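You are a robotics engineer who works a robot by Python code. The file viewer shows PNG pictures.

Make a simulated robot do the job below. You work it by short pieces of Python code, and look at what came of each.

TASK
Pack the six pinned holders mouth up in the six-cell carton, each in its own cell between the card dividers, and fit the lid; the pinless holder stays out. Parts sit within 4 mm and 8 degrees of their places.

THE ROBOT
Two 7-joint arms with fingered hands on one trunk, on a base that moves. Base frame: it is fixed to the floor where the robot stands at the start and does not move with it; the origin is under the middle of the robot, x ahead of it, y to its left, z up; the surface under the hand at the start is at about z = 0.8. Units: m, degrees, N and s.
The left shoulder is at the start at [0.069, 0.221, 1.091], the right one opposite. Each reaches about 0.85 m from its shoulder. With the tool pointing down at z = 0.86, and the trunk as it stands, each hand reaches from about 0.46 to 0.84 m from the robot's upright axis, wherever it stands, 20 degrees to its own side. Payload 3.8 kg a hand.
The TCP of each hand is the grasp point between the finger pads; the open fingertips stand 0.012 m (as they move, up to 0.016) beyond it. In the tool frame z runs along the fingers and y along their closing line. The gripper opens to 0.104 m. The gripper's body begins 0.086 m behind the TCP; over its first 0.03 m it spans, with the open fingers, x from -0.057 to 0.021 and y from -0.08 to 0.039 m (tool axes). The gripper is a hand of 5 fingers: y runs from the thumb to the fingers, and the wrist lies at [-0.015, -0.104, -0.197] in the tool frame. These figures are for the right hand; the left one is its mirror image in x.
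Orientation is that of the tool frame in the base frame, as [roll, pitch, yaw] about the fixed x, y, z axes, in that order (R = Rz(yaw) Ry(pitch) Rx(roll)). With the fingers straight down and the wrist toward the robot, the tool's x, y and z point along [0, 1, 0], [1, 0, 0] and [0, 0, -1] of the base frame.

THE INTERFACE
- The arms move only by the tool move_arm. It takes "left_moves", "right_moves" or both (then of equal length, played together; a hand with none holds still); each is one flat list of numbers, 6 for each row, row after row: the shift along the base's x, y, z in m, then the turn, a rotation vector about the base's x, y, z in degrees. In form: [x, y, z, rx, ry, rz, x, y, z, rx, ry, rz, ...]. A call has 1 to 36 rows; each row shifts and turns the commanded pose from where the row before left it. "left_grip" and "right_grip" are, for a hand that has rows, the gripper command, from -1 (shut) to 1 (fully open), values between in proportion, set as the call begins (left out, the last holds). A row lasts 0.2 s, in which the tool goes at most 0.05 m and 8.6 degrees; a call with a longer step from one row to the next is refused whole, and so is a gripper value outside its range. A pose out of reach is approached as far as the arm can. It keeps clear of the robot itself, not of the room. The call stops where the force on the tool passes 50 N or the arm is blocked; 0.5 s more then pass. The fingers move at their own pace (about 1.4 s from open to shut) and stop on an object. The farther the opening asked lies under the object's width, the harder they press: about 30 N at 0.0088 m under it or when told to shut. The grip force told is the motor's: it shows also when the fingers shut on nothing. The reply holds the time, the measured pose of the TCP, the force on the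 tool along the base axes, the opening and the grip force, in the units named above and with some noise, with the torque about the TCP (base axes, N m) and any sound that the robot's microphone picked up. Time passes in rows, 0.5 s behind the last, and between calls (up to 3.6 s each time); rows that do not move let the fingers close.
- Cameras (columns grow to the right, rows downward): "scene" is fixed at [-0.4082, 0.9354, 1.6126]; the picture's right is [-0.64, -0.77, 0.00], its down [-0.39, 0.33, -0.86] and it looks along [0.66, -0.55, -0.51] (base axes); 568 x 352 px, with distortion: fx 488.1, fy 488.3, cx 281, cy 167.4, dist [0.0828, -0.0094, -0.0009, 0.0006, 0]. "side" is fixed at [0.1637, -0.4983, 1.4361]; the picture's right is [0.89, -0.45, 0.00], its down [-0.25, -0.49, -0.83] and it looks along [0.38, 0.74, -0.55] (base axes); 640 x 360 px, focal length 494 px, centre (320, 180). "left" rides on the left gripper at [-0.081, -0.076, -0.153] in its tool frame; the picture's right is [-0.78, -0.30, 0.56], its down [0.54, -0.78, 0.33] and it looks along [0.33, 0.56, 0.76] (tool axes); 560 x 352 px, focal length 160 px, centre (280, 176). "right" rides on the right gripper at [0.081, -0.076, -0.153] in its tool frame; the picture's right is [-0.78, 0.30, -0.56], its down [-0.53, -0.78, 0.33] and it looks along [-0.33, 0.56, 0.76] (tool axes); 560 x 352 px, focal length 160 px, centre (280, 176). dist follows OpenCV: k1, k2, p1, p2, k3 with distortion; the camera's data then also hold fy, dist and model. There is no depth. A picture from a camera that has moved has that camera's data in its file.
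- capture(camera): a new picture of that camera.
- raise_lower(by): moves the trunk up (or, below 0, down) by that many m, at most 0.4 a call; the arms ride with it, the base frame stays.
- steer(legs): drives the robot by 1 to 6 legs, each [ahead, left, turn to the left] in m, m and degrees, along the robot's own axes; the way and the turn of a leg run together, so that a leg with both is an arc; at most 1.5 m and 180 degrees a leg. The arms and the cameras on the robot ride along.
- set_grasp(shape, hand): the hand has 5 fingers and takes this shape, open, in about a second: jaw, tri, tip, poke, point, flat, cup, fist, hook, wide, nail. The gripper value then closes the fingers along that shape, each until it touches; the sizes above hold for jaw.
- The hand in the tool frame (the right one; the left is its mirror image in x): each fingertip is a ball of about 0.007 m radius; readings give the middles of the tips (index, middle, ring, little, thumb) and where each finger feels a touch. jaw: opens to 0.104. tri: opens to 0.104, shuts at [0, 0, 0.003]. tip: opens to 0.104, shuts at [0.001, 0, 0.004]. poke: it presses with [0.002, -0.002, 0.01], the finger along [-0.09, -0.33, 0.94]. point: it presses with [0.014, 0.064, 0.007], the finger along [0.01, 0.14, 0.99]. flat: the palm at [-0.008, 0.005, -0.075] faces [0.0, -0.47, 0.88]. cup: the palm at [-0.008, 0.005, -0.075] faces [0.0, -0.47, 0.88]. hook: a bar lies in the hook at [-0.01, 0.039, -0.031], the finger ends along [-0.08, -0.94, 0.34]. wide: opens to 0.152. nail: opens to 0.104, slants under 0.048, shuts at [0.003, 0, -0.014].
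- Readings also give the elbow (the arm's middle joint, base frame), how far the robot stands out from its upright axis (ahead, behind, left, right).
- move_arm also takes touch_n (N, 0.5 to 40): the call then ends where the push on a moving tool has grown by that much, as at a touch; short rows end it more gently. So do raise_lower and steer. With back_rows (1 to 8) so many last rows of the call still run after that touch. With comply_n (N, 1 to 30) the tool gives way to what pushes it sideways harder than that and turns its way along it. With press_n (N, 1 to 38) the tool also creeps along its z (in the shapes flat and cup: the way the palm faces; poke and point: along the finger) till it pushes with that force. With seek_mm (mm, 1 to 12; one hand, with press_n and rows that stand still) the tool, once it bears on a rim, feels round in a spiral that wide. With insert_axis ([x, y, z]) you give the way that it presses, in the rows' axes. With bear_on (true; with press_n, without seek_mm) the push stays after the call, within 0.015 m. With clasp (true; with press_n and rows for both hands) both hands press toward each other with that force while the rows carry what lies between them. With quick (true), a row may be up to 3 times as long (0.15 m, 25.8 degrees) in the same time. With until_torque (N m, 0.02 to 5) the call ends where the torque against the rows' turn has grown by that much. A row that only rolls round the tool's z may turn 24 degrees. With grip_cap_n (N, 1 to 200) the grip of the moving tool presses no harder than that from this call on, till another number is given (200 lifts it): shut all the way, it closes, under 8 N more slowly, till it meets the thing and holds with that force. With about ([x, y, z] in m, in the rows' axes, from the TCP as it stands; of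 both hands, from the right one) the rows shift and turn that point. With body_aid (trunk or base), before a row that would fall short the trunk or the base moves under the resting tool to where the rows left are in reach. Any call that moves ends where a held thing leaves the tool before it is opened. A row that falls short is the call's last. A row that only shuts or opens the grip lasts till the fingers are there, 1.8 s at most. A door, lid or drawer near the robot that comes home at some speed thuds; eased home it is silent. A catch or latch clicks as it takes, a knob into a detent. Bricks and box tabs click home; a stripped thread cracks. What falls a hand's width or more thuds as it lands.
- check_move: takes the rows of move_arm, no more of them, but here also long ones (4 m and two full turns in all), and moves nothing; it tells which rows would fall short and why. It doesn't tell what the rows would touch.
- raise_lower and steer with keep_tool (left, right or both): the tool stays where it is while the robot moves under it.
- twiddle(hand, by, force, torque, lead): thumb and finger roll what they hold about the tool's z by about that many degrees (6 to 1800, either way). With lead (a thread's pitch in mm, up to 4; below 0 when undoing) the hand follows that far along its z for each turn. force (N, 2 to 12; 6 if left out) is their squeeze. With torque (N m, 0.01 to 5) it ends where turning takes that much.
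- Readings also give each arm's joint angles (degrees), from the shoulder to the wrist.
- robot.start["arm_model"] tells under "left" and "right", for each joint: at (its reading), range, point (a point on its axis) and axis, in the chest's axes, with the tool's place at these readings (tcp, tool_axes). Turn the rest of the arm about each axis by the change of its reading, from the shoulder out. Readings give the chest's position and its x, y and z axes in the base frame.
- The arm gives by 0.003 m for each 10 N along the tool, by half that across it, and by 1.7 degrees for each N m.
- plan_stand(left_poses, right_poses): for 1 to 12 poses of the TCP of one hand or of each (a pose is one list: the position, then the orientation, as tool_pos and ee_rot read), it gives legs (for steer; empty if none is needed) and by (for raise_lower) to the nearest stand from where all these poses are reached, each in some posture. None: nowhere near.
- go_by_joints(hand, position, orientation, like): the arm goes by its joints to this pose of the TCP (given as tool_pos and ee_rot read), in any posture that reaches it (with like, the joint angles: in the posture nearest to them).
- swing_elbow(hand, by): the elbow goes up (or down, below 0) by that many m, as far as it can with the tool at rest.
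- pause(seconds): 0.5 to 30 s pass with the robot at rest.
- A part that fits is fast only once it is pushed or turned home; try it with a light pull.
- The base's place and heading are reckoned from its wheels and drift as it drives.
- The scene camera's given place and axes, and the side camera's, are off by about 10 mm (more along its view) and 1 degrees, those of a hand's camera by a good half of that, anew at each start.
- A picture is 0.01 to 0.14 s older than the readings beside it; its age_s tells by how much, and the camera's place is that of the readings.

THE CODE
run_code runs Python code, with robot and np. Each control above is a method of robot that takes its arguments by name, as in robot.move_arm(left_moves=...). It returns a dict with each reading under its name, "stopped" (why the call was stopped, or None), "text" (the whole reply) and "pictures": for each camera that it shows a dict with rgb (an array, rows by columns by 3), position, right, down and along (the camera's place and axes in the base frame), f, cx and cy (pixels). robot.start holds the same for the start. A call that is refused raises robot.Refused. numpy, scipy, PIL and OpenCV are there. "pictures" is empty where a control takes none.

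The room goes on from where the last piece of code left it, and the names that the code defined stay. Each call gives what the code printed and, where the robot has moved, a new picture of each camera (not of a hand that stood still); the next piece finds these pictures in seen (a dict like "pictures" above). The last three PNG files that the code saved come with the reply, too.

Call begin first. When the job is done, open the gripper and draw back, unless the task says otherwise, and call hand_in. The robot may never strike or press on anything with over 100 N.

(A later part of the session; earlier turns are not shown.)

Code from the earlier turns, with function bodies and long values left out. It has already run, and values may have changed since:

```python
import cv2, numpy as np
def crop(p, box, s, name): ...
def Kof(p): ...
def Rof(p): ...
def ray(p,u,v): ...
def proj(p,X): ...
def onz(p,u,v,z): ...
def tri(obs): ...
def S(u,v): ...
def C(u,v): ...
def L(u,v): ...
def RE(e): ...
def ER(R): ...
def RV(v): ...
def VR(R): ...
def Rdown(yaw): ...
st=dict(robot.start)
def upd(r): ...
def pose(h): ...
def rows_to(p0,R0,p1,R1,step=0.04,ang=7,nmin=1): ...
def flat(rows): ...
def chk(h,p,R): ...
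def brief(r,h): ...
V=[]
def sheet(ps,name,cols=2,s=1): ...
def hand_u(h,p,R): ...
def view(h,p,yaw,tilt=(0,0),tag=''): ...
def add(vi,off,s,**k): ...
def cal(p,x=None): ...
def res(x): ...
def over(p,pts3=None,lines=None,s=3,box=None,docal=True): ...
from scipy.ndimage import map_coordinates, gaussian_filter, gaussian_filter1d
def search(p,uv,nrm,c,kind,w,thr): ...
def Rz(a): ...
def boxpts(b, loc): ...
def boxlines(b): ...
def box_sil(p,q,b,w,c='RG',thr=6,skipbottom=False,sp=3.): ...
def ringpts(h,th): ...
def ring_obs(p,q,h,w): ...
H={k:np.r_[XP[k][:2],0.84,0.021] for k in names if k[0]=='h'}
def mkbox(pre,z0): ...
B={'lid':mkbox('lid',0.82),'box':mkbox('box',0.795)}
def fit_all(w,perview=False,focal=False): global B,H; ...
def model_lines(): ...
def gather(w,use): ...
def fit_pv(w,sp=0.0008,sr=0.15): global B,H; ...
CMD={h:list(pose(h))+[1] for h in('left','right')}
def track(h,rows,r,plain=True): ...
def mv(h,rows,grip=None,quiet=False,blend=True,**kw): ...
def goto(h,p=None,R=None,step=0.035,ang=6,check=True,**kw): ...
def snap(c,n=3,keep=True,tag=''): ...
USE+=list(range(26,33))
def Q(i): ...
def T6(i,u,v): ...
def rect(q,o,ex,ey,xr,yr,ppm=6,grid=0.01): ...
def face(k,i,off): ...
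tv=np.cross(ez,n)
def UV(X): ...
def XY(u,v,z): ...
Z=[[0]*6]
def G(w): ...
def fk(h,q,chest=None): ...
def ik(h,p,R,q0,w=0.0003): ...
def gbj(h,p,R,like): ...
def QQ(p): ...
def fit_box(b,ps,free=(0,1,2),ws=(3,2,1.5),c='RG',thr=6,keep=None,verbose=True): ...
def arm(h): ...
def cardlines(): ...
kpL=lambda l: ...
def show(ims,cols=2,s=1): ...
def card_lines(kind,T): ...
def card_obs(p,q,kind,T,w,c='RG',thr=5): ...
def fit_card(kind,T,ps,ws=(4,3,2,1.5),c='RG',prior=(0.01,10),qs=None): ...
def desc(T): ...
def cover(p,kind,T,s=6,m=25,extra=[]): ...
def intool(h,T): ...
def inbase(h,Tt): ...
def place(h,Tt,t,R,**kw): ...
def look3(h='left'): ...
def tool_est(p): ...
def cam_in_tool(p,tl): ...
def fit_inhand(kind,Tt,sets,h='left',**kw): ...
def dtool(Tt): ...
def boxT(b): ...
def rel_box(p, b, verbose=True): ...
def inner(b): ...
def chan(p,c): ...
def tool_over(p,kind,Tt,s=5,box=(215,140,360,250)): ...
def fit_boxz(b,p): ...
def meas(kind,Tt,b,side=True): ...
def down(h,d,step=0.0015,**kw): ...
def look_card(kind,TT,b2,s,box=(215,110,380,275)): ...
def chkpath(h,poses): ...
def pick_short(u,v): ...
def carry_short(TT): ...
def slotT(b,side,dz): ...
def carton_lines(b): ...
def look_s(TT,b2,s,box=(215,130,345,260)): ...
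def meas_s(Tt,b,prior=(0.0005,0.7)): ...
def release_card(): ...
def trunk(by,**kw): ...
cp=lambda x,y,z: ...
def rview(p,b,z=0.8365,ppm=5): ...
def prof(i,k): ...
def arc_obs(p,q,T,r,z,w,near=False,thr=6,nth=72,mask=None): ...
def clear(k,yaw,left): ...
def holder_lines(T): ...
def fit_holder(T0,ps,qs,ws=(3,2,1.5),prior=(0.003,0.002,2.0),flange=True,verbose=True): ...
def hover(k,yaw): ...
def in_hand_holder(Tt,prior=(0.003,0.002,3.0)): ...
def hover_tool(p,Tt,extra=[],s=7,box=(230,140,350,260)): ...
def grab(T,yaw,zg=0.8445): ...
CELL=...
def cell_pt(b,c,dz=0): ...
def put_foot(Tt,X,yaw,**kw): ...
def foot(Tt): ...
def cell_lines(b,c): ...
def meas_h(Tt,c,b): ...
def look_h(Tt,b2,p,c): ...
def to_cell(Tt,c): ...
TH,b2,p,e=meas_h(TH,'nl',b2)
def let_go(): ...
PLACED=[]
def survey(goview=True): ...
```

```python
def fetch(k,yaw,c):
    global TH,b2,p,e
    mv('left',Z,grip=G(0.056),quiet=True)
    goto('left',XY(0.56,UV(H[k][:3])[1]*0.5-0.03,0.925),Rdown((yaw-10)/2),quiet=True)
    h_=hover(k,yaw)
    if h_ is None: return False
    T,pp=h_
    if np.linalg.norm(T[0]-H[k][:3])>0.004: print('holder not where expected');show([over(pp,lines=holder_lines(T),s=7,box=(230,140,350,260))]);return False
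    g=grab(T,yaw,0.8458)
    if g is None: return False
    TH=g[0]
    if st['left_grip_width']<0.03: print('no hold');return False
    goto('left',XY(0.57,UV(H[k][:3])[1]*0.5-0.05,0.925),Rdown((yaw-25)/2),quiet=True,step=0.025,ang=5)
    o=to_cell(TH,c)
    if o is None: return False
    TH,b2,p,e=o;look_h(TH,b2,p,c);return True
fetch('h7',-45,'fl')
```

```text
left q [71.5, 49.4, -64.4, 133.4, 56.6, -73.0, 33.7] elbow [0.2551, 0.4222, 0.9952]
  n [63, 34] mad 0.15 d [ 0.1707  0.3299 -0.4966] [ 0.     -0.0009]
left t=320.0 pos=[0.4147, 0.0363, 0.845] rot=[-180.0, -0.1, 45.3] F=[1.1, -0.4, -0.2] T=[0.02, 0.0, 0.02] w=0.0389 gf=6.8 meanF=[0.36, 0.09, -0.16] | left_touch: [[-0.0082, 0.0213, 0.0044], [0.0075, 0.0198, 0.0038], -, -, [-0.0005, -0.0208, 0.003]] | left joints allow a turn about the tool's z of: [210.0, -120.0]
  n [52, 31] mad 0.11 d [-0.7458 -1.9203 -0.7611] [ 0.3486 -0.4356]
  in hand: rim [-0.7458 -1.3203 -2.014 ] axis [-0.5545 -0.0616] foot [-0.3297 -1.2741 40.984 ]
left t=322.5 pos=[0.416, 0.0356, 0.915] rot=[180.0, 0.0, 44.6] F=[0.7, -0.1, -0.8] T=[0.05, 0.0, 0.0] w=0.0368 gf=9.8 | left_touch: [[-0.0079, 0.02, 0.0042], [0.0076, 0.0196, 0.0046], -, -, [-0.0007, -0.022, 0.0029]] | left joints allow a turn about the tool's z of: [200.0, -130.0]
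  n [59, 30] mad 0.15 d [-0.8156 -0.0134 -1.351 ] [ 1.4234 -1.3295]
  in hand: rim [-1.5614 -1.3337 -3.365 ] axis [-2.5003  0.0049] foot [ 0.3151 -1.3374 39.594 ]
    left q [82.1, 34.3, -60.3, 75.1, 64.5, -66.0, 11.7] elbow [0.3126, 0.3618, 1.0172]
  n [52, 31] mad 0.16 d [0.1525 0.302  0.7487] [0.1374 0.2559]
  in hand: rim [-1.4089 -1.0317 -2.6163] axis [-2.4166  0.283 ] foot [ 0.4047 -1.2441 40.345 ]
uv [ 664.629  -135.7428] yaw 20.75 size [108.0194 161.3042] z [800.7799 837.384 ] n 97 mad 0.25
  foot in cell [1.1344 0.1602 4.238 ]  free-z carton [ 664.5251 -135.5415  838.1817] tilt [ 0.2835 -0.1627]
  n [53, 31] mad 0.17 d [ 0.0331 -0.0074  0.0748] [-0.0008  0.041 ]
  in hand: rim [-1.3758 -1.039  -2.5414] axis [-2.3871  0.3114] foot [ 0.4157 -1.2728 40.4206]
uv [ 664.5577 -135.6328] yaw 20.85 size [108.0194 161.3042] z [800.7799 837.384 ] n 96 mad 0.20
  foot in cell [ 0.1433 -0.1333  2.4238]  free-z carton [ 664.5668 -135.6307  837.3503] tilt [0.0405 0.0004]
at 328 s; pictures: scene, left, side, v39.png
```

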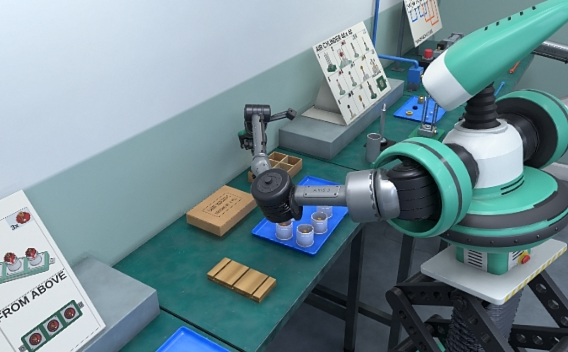

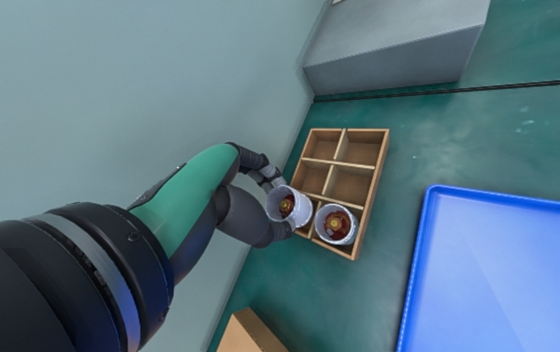

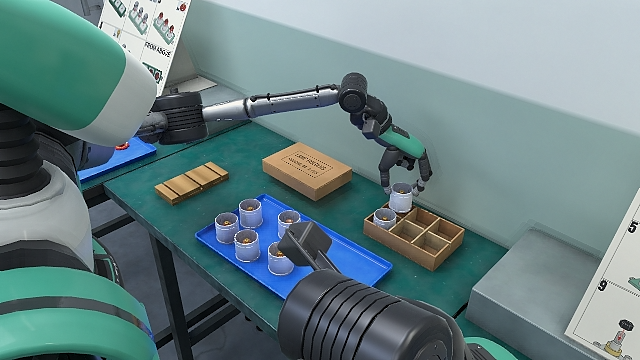

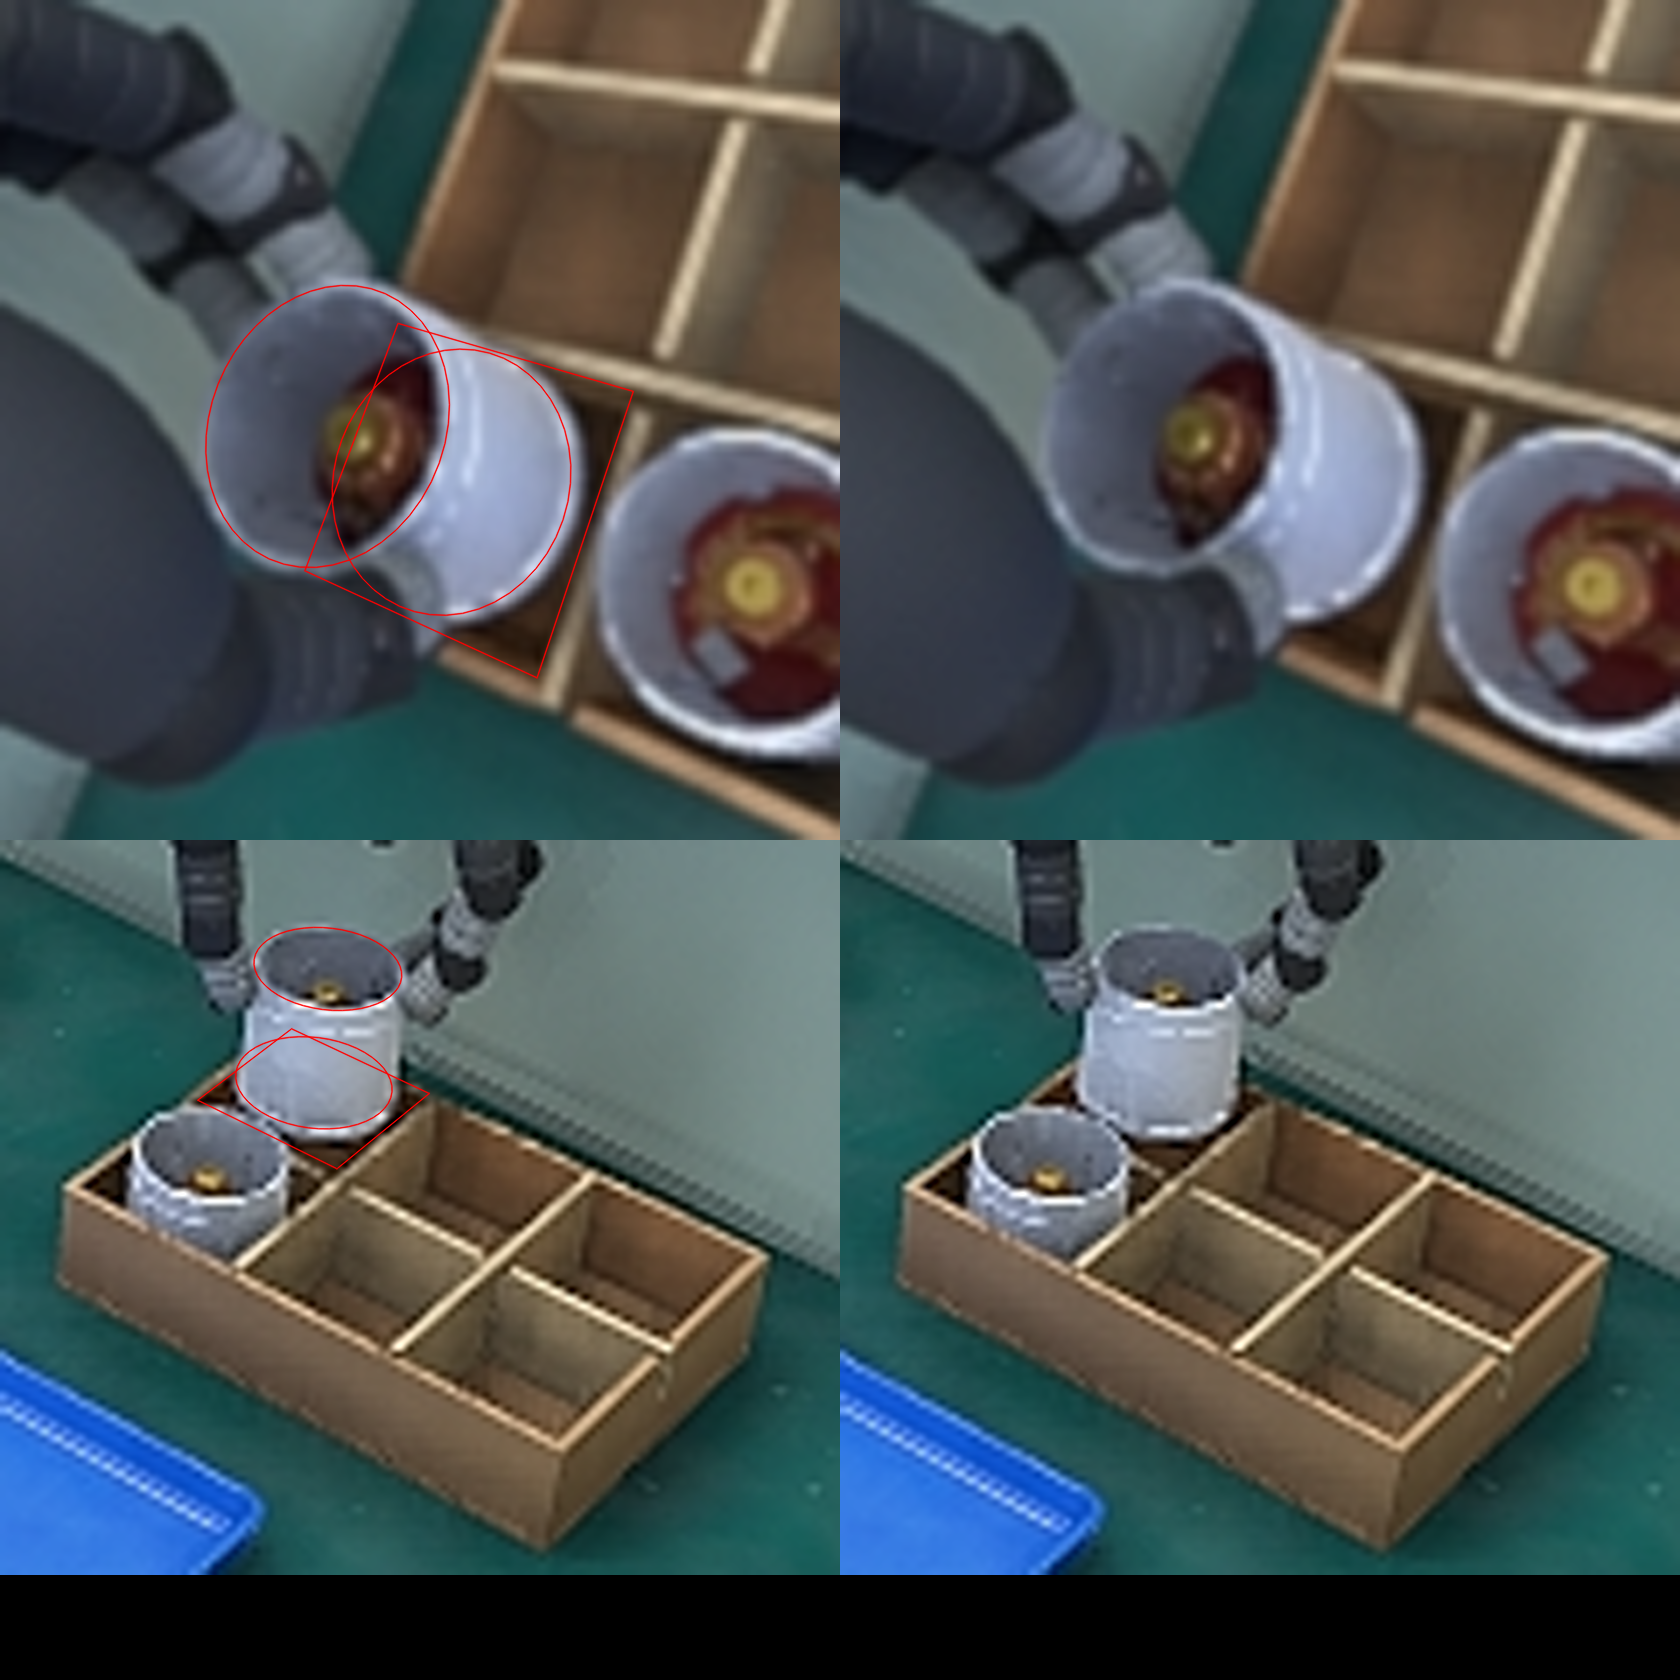

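```python
def insert(c):
    global TH,b2,p,e
    r=down('left',0.010,step=0.001,touch_n=2,quiet=True)
    if not r['stopped']: r=down('left',CMD['left'][0][2]-0.8502,step=0.0015,touch_n=2.5)
    T0=TH
    TH,b2,p,e=meas_h(TH,c,b2)
    if CMD['left'][0][2]>0.853 or np.linalg.norm(TH[0]-T0[0])>0.0025:
        look_h(TH,b2,p,c);print('not released');return False
    r=mv('left',Z,grip=G(0.047))
    r=down('left',-0.014,step=0.004,quiet=True,touch_n=3)
    goto('left',CMD['left'][0]+[0,0,0.04],step=0.02,quiet=True)
    PLACED.append(c);survey();return True
insert('fl')
```

```text
left t=333.3 pos=[0.6816, 0.1426, 0.8507] rot=[179.6, 2.1, 66.3] F=[0.4, -0.1, -0.5] T=[0.04, -0.02, 0.01] w=0.0354 gf=10.2 | left_touch: [[-0.0098, 0.0202, 0.0035], [0.0071, 0.0196, 0.0047], -, -, [-0.0011, -0.0207, 0.0026]] | left joints allow a turn about the tool's z of: [60.0, -110.0]
  n [64, 2] mad 0.17 d [0.0408 0.1127 0.2474] [-1.777   3.0952]
  in hand: rim [-1.335  -0.9263 -2.294 ] axis [1.0578 1.2423] foot [-2.1289 -1.8586 40.6885]
uv [ 663.4087 -135.1918] yaw 20.75 size [108.0194 161.3042] z [800.7799 837.384 ] n 84 mad 0.13
  foot in cell [ -1.0181  -1.9833 -27.7713]  free-z carton [ 663.5768 -135.8573  836.566 ] tilt [3.1197 1.8004]
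left t=334.9 pos=[0.6816, 0.1425, 0.8509] rot=[179.6, 2.1, 66.3] F=[0.6, -0.3, 0.2] T=[-0.05, -0.01, -0.04] w=0.0474 gf=0.0 meanF=[0.07, 0.01, -0.29] | left joints allow a turn about the tool's z of: [60.0, -110.0]
uv [ 664.2152 -136.5683] yaw 20.62 size [108.0194 161.3042] z [800.7799 837.384 ] n 194 mad 0.29
   nl rim in carton [-25.4581  50.5712   9.2668] tilt [-0.3758  0.2978]
   fl rim in carton [26.6937 50.4253  8.9429] tilt [0.6277 0.0843]
at 338 s; pictures: scene, left, side, v40.png
```

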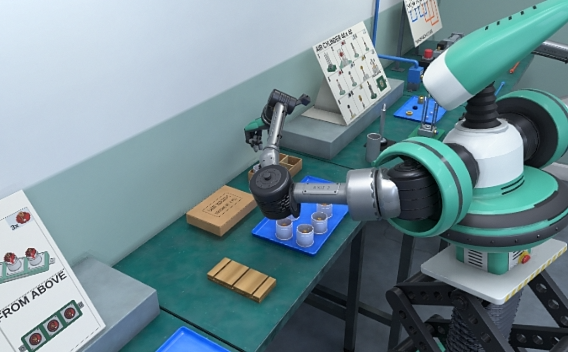

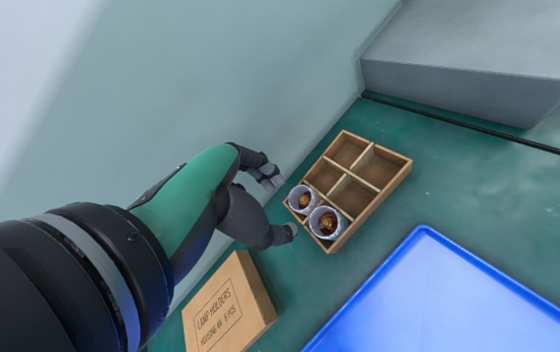

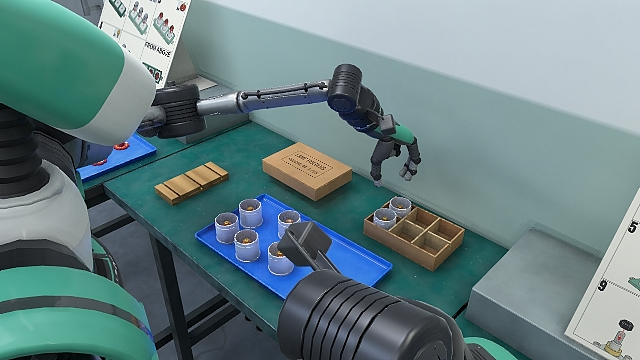

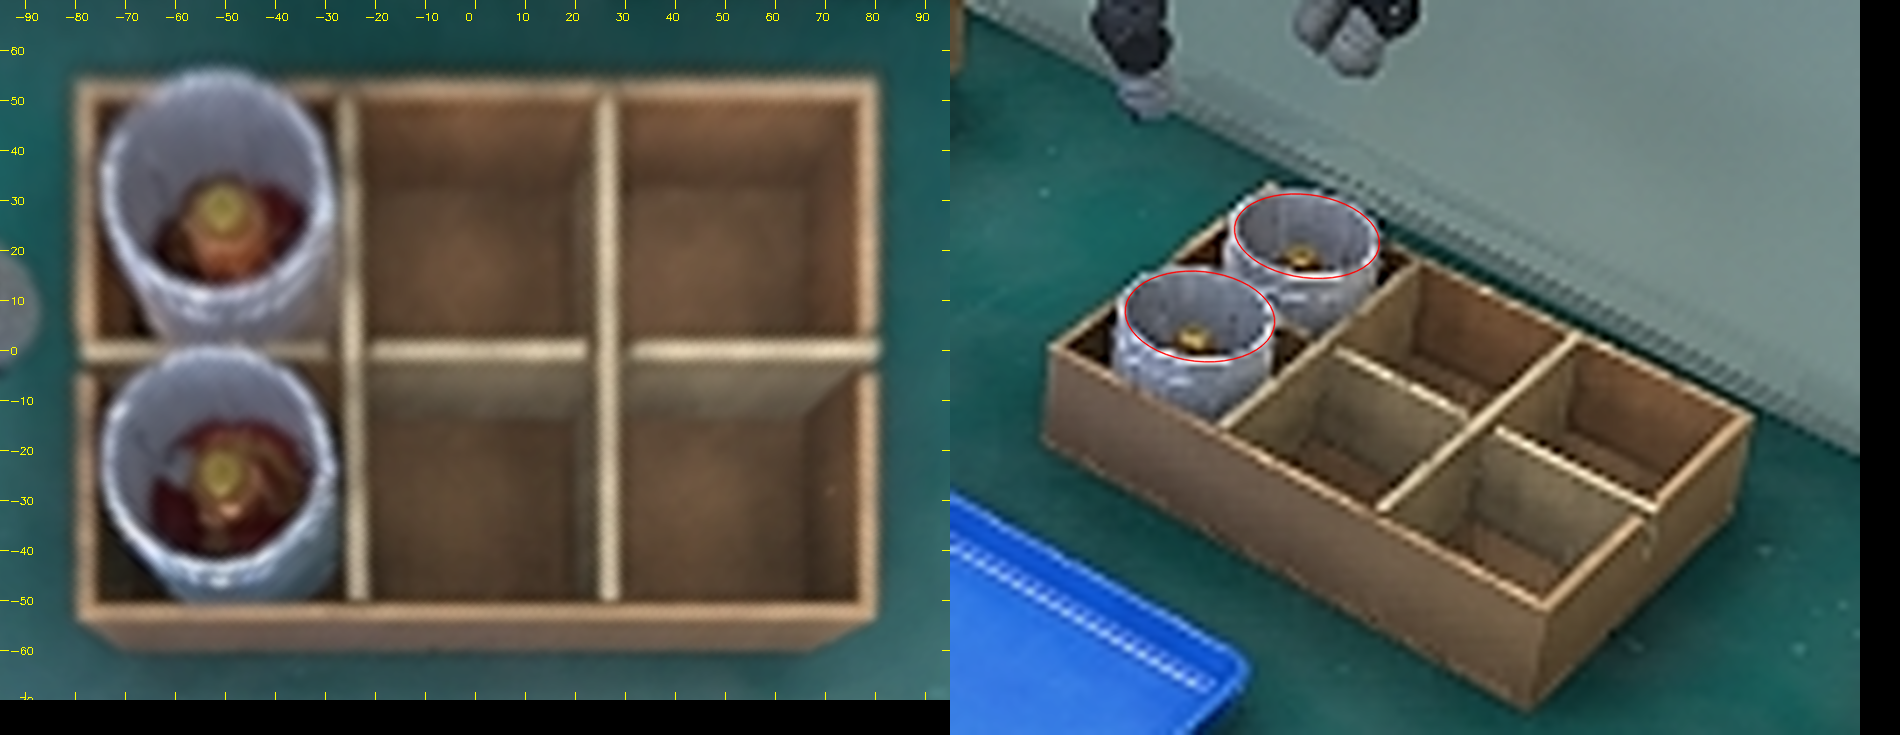

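```python
def profile(p,b,x0,x1,z=0.8365):
    t,Rb=boxT(b);t=t.copy();t[2]=z;ys=np.arange(-0.09,0.09,0.0001)
    X=np.array([[np.array([x,y,0]) for y in ys] for x in np.linspace(x0,x1,15)])@Rb.T+t
    uv=proj(QQ(p),X);return ys,map_coordinates(chan(p,'R'),[uv[...,1],uv[...,0]],order=1).mean(0)
def edges(p,b,x0,x1):
    ys,pr=profile(p,b,x0,x1);g=gaussian_filter1d(pr,4,order=1);out=[]
    for c in(-0.0782,-0.0262,0.025,0.0782):
        m=np.abs(ys-c)<0.0045;out.append((round(ys[m][np.argmax(g[m])]*1000,1),round(ys[m][np.argmin(g[m])]*1000,1)))
    return [tuple(map(float,o)) for o in out]
pl=[p for p in V if p['cam']=='left'][-1]
print('near',edges(pl,B['box'],-0.036,-0.016));print('far',edges(pl,B['box'],0.016,0.036))
# foot diameter from silhouettes against the tray
def foot_r(z):
    rs=[]
    for i in USE:
        if V[i]['cam']!='left': continue
        q=Q(i)
        for k in H:
            d=H[k][:3]-q['position']
            if np.linalg.norm(d[:2])/-d[2]<0.35 or d@q['along']<0.05: continue
            a0=np.arctan2(-d[1],-d[0]);th=a0+np.radians([-90,-85,-80,80,85,90]);P_=lambda r:np.stack([r*np.cos(th),r*np.sin(th),z+0*th],-1)+H[k][:3]
            uv=proj(q,P_(0.023));dv=proj(q,P_(0.024))-uv;s=np.linalg.norm(dv,axis=1);f,ok=search(V[i],uv,dv/s[:,None],'R','fall',2,12)
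            if ok.all(): rs.append(np.mean(23+((f-uv)*dv).sum(1)/s**2))
    return np.median(rs),len(rs)
print(foot_r(-0.041))
```

```text
near [(-80.3, -76.8), (-28.4, -24.9), (22.1, 25.7), (76.5, 79.8)]
far [(-80.4, -76.6), (-28.2, -24.5), (23.1, 26.2), (76.5, 80.0)]
(np.float64(23.491448651469177), 20)
at 338 s; pictures: none, as the robot has not moved
```

```python
CELL.update({'nm':(-0.0262,-0.0012),'fm':(0.0262,-0.0006),'nr':(-0.0262,-0.0525),'fr':(0.0262,-0.0523)})
fetch('h5',-45,'nm')
```

```text
left q [66.1, 69.6, -58.1, 138.4, 67.5, -62.6, 21.9] elbow [0.1796, 0.4851, 1.029]
  n [63, 34] mad 0.12 d [ 0.3261  0.799  -0.5534] [-0.     -0.0006]
left t=347.6 pos=[0.4071, 0.1223, 0.8463] rot=[179.9, -0.1, 44.7] F=[0.9, 0.1, 0.6] T=[0.03, 0.01, 0.01] w=0.0379 gf=10.0 meanF=[0.05, 0.01, 0.19] | left_touch: [[-0.0078, 0.021, 0.0038], [0.0079, 0.0227, 0.0042], -, -, [0.0001, -0.0211, 0.0032]] | left joints allow a turn about the tool's z of: [200.0, -130.0]
  n [57, 32] mad 0.13 d [-0.1145 -0.8197 -1.0198] [ 0.3085 -0.2231]
  in hand: rim [-0.1145 -0.2197 -2.2158] axis [-0.3759  0.0604] foot [ 0.1677 -0.265  40.7832]
left t=349.7 pos=[0.4067, 0.1211, 0.9154] rot=[179.9, -0.1, 44.7] F=[-0.1, 0.1, 0.2] T=[0.01, -0.05, 0.01] w=0.0376 gf=10.4 | left_touch: [[-0.0063, 0.0219, 0.0042], [0.0068, 0.0215, 0.004], -, -, [0.0, -0.0209, 0.0034]] | left joints allow a turn about the tool's z of: [200.0, -30.0]
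  n [46, 30] mad 0.15 d [-0.2968 -0.2527 -0.6358] [ 0.8047 -0.2974]
  in hand: rim [-0.4113 -0.4724 -2.8516] axis [-1.1551  0.4191] foot [ 0.4556 -0.7869 40.1385]
    left q [81.7, 31.3, -63.5, 84.9, 56.9, -68.4, 24.4] elbow [0.3215, 0.3474, 1.0119]
  n [48, 32] mad 0.19 d [ 0.152  -0.2563  0.79  ] [-1.4226  0.9153]
  in hand: rim [-0.2593 -0.7287 -2.0617] axis [0.4979 0.0603] foot [-0.6329 -0.7739 40.9367]
uv [ 664.1658 -135.8912] yaw 20.59 size [108.0194 161.3042] z [800.7799 837.384 ] n 49 mad 0.15
  foot in cell [-0.8154 -1.4571  4.268 ]  free-z carton [ 664.7586 -136.3633  835.9258] tilt [0.902  1.4076]
  n [54, 32] mad 0.17 d [0.0253 0.039  0.0411] [0.229 0.047]
  in hand: rim [-0.234  -0.6897 -2.0205] axis [0.3692 0.2555] foot [-0.5111 -0.8814 40.9782]
uv [ 664.5957 -136.5404] yaw 20.55 size [108.0194 161.3042] z [800.7799 837.384 ] n 49 mad 0.18
  foot in cell [-0.3965  0.8111  2.4595]  free-z carton [ 664.8499 -136.5844  836.7229] tilt [ 0.0472 -0.2289]
at 355 s; pictures: scene, left, side, v41.png
```

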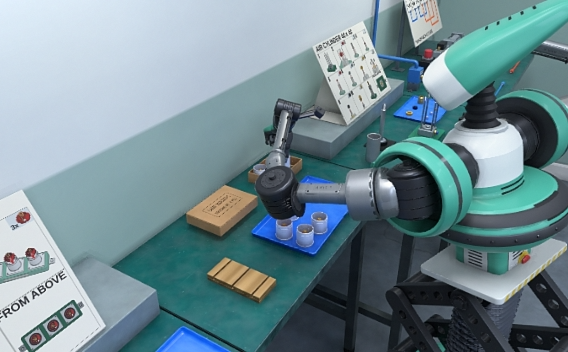

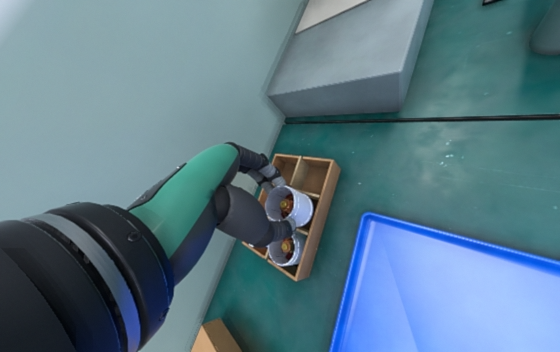

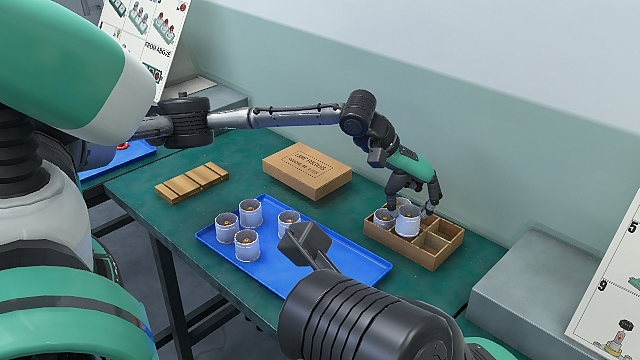

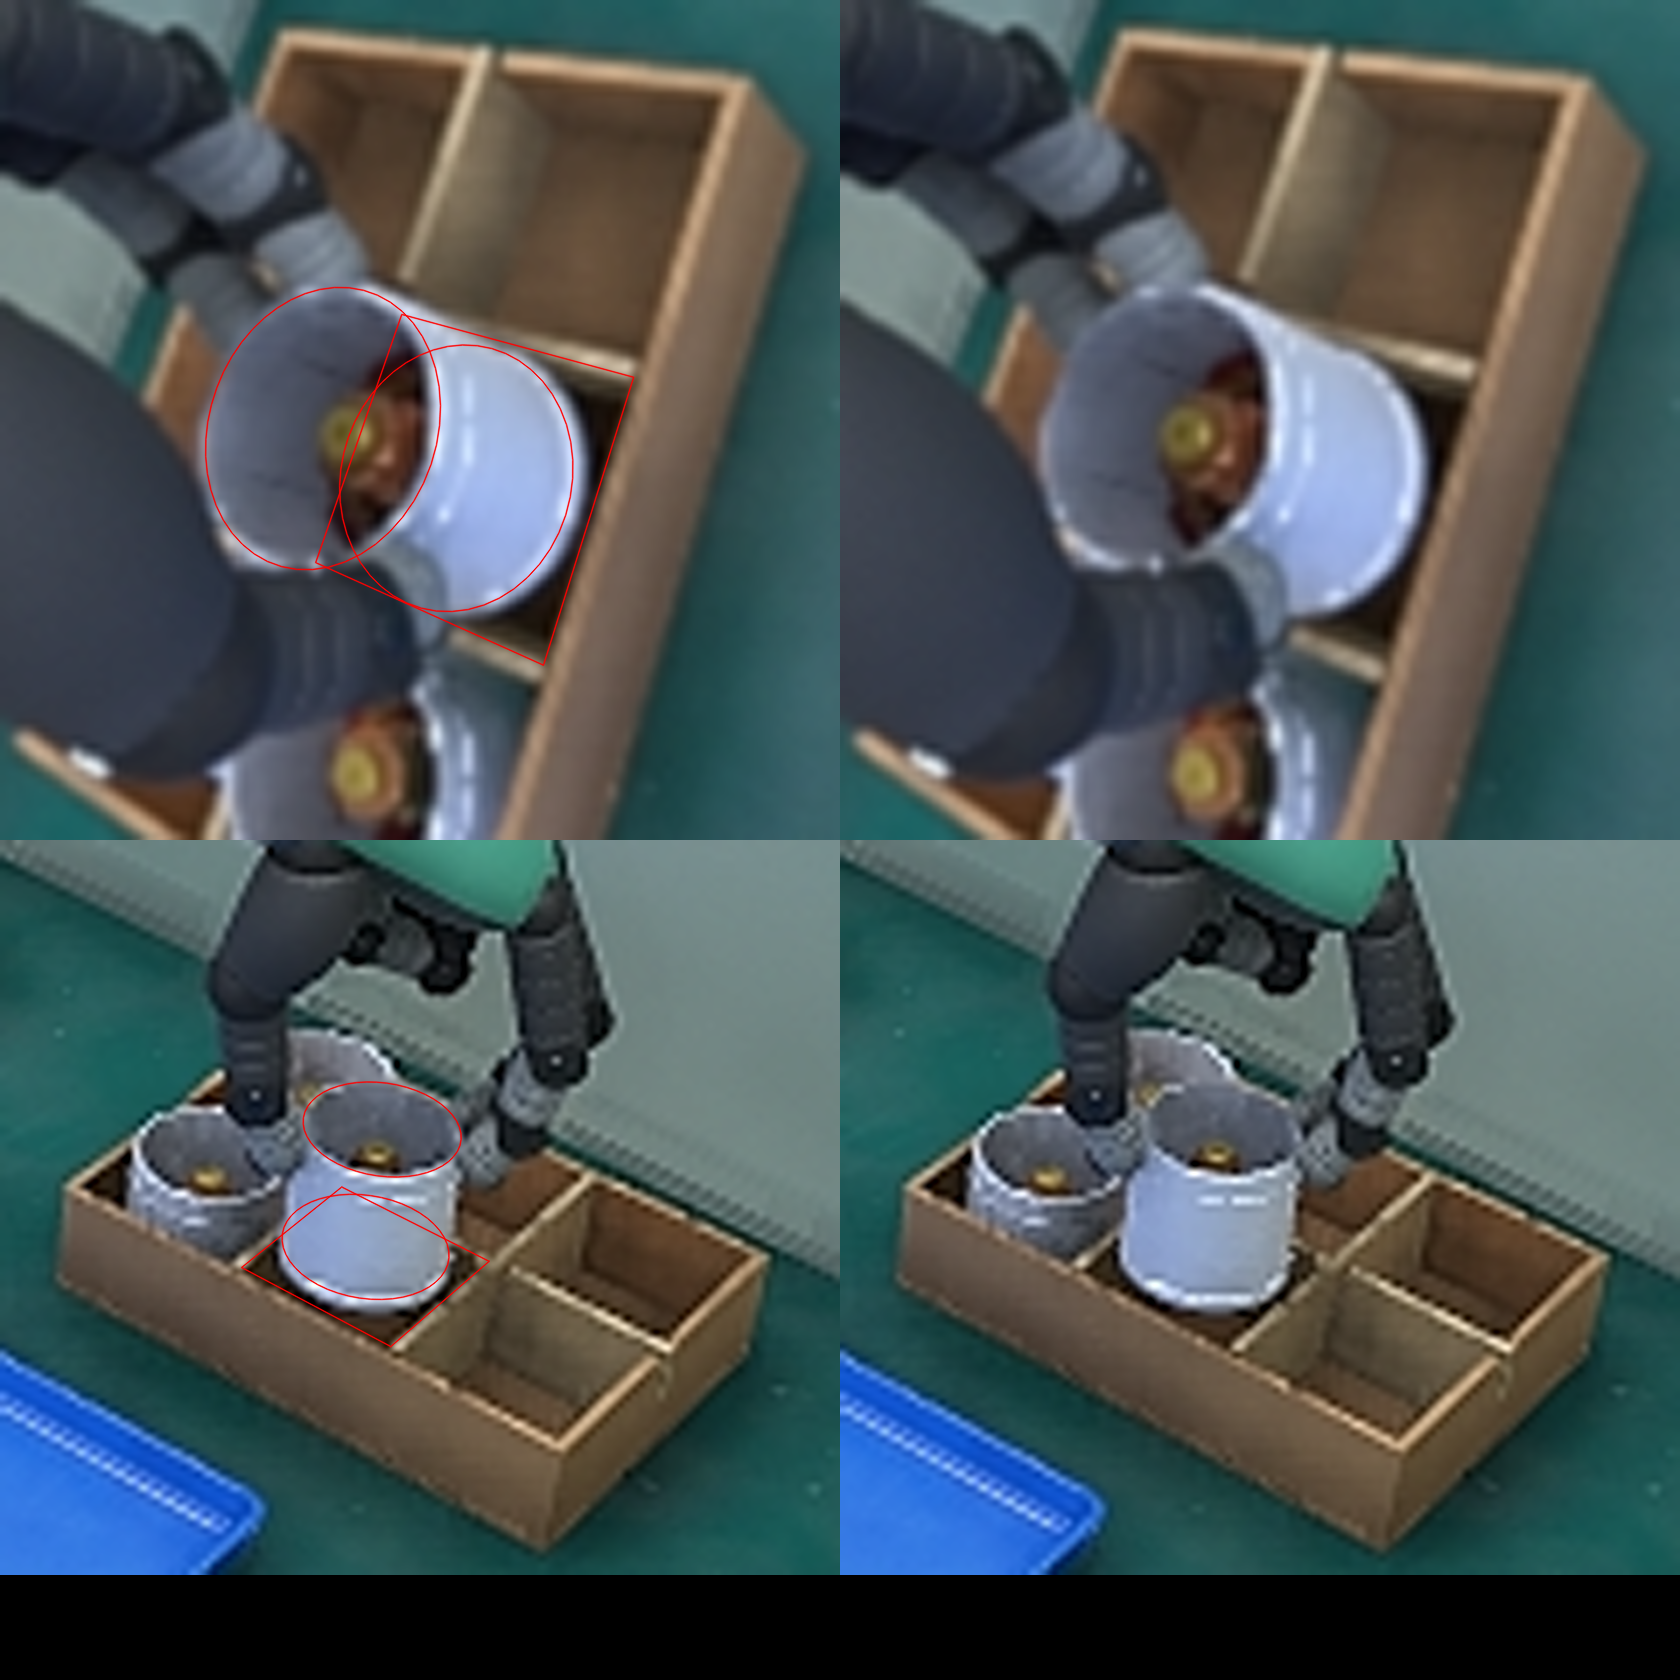

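```python
def trim(c,gain=0.8):
    global TH,b2,p,e
    mv('left',[[*(-(Rz(b2[2])@np.r_[e[:2],0])*gain),0,0,0]],quiet=True,blend=False)
    TH,b2,p,e=meas_h(TH,c,b2)
def rcell(c):
    X=cell_pt(b2,c,-0.0005);Rb=Rz(b2[2]);return rect(cal(rel_box(p,0)),X,-Rb[:,1],Rb[:,0],(-0.04,0.04),(-0.035,0.035),10,0.005)
trim('nm');show([rcell('nm')],1)
```

```text
n [49, 32] mad 0.19 d [-0.0082 -0.0144 -0.0063] [-0.0441 -0.0309]
  in hand: rim [-0.2422 -0.7041 -2.0268] axis [0.3785 0.2024] foot [-0.5262 -0.856  40.972 ]
uv [ 664.6182 -137.0291] yaw 20.61 size [108.0194 161.3042] z [800.7799 837.384 ] n 49 mad 0.12
  foot in cell [-0.0785  0.6487  2.4655]  free-z carton [ 664.7718 -137.0616  837.0132] tilt [ 0.0161 -0.1849]
at 355 s; pictures: scene, side, v42.png
```

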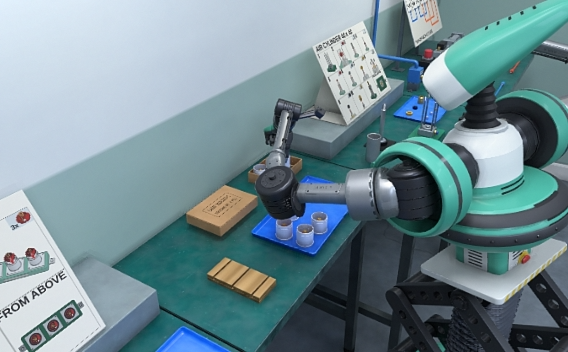

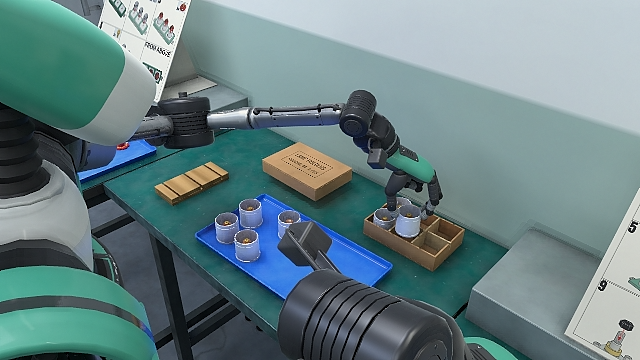

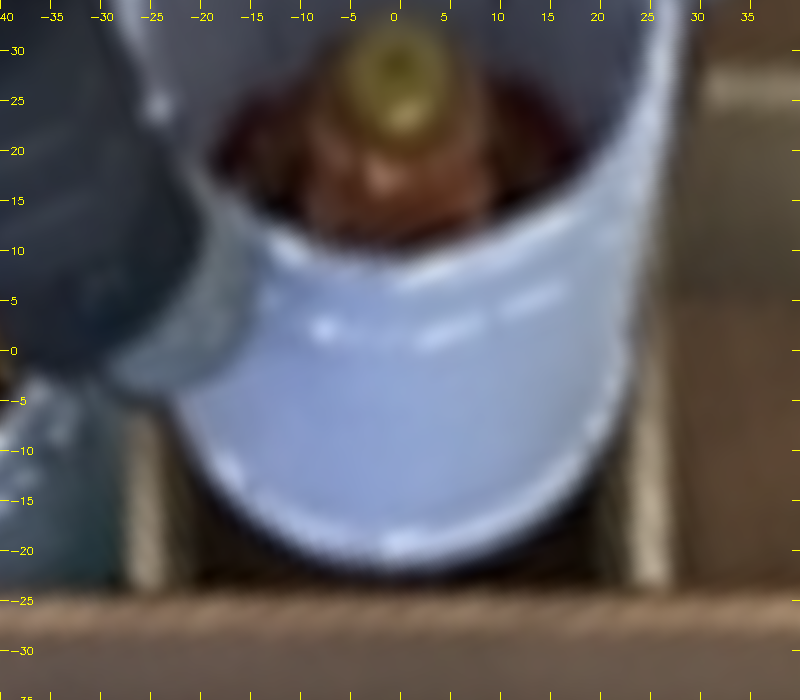

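```python
insert('nm')
```

```text
left t=360.8 pos=[0.6493, 0.0726, 0.849] rot=[180.0, -0.7, 65.6] F=[0.4, -0.1, 0.5] T=[-0.01, 0.02, -0.03] w=0.0369 gf=10.7 | left_touch: [[-0.0057, 0.0208, 0.0044], [0.0071, 0.0203, 0.0034], -, -, [0.0015, -0.0203, 0.0025]] | left joints allow a turn about the tool's z of: [70.0, -110.0]
  n [53, 2] mad 0.12 d [0.5972 0.1281 0.2841] [-0.0622 -0.2073]
  in hand: rim [ 0.355  -0.576  -1.7427] axis [0.2759 0.0119] foot [ 0.148  -0.585  41.2568]
uv [ 663.9723 -136.6071] yaw 20.66 size [108.0194 161.3042] z [800.7799 837.384 ] n 60 mad 0.18
  foot in cell [  1.2219   0.5119 -28.4545]  free-z carton [ 664.1692 -136.5403  836.9176] tilt [-0.1913 -0.1226]
left t=362.4 pos=[0.6493, 0.0725, 0.8494] rot=[180.0, -0.7, 65.7] F=[0.1, -0.5, -0.7] T=[-0.02, -0.02, 0.01] w=0.0461 gf=0.1 meanF=[-0.14, 0.19, -0.13] | left joints allow a turn about the tool's z of: [70.0, -110.0]
uv [ 665.0633 -135.5467] yaw 20.98 size [108.0194 161.3042] z [800.7799 837.384 ] n 193 mad 0.40
   nl rim in carton [-25.1959  51.118    8.2478] tilt [-0.4951  0.2105]
   fl rim in carton [27.4093 50.8458  7.6753] tilt [ 1.0547 -0.66  ]
   nm rim in carton [-24.7314  -1.3446   7.9167] tilt [ 0.182  -0.1773]
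at 366 s; pictures: scene, left, side, v43.png
```

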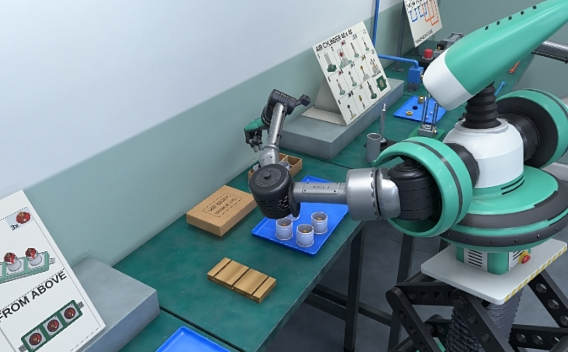

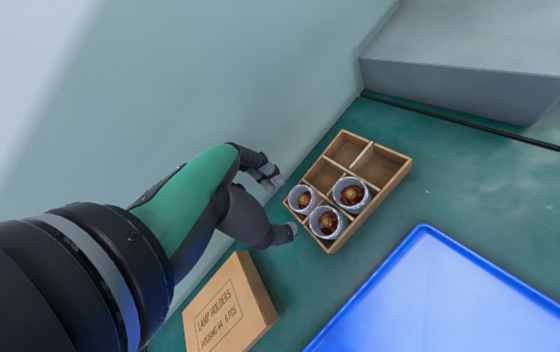

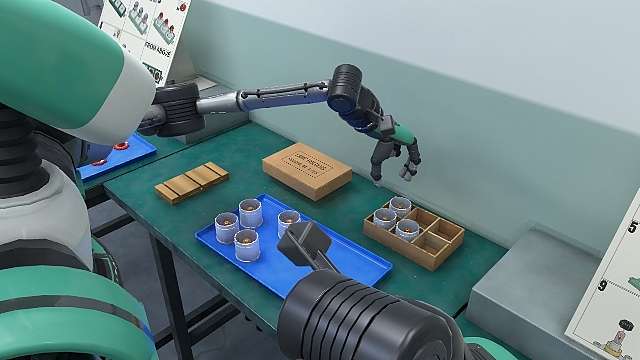

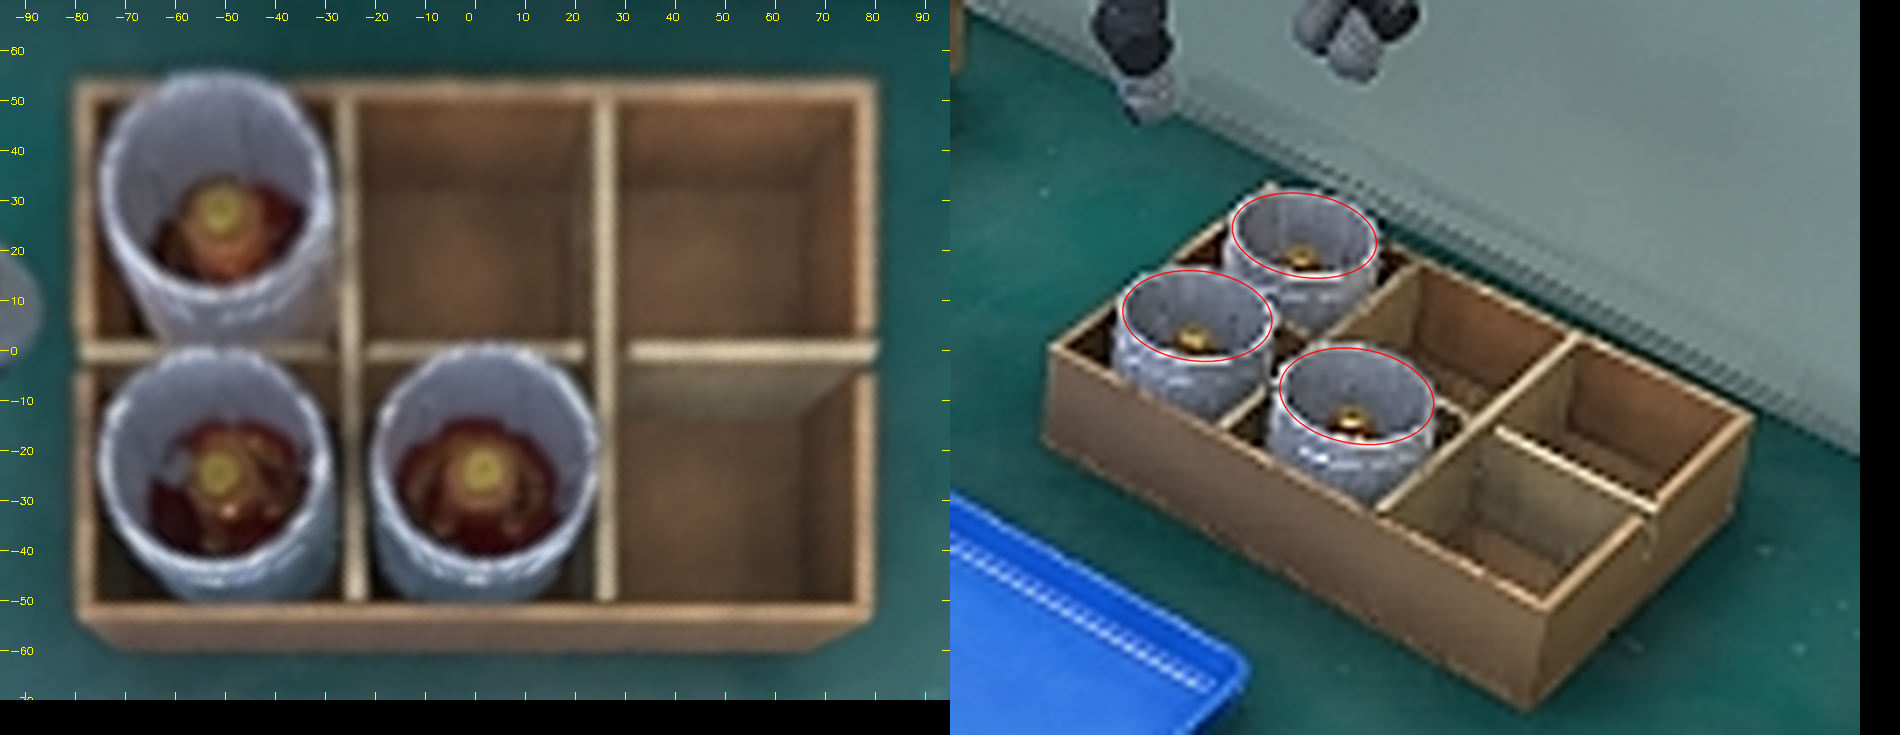

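```python
if fetch('h2',-60,'fm'):
    if np.linalg.norm(e[:2])>0.0005: trim('fm')
    show([rcell('fm')],1)
```

```text
left q [61.8, 96.1, -55.8, 127.1, 110.6, -51.2, -36.5] elbow [0.0748, 0.5142, 1.1097]
  n [68, 34] mad 0.12 d [ 0.7653  0.9694 -0.672 ] [-0.0001 -0.0001]
left t=376.0 pos=[0.4063, 0.2688, 0.8463] rot=[-179.9, 0.0, 30.0] F=[0.2, 0.0, 0.3] T=[0.01, -0.03, 0.0] w=0.0396 gf=7.1 meanF=[0.08, 0.13, -0.03] | left_touch: [[-0.0069, 0.0207, 0.0038], [0.007, 0.0201, 0.0041], -, -, [-0.0018, -0.0214, 0.0037]] | left joints allow a turn about the tool's z of: [170.0, -50.0]
  n [52, 31] mad 0.13 d [-0.8153 -0.83   -0.556 ] [ 0.3493 -1.1116]
  in hand: rim [-0.8153 -0.23   -1.6334] axis [-1.1372 -0.2533] foot [ 0.0382 -0.0398 41.3577]
left t=378.9 pos=[0.4059, 0.2698, 0.9144] rot=[-179.9, -0.1, 30.0] F=[0.2, 0.7, -0.1] T=[0.03, -0.03, -0.02] w=0.0386 gf=6.8 | left_touch: [[-0.0073, 0.0212, 0.0031], [0.0064, 0.0219, 0.0045], -, -, [-0.0008, -0.021, 0.0027]] | left joints allow a turn about the tool's z of: [160.0, -50.0]
  n [53, 29] mad 0.11 d [ 0.3586 -0.1637 -0.2398] [-0.1127 -0.0199]
  in hand: rim [-0.4567 -0.3937 -1.8732] axis [-1.0981 -0.3609] foot [ 0.3674 -0.1228 41.118 ]
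    left q [85.1, 25.2, -62.9, 67.7, 60.6, -66.0, 13.9] elbow [0.3355, 0.3207, 1.0256]
  n [49, 32] mad 0.17 d [-0.6301 -0.2326 -0.0447] [0.4592 0.8667]
  in hand: rim [-1.0869 -0.6263 -1.9179] axis [-0.5772  0.4701] foot [-0.6537 -0.9791 41.0785]
uv [ 664.6737 -136.4268] yaw 20.61 size [108.0194 161.3042] z [800.7799 837.384 ] n 94 mad 0.31
  foot in cell [-0.8264  0.9921  4.9745]  free-z carton [ 664.8196 -136.2772  836.3903] tilt [ 0.9436 -0.2516]
  n [53, 32] mad 0.15 d [-0.027  -0.0024 -0.0784] [ 0.0596 -0.0591]
  in hand: rim [-1.1138 -0.6287 -1.9963] axis [-0.6581  0.4922] foot [-0.6199 -0.9981 40.9993]
uv [ 664.6505 -136.4158] yaw 20.60 size [108.0194 161.3042] z [800.7799 837.384 ] n 94 mad 0.26
  foot in cell [0.0332 0.0283 2.5787]  free-z carton [ 664.8383 -136.1282  836.233 ] tilt [-0.0412 -0.0732]
at 385 s; pictures: scene, left, side, v44.png, v45.png
```

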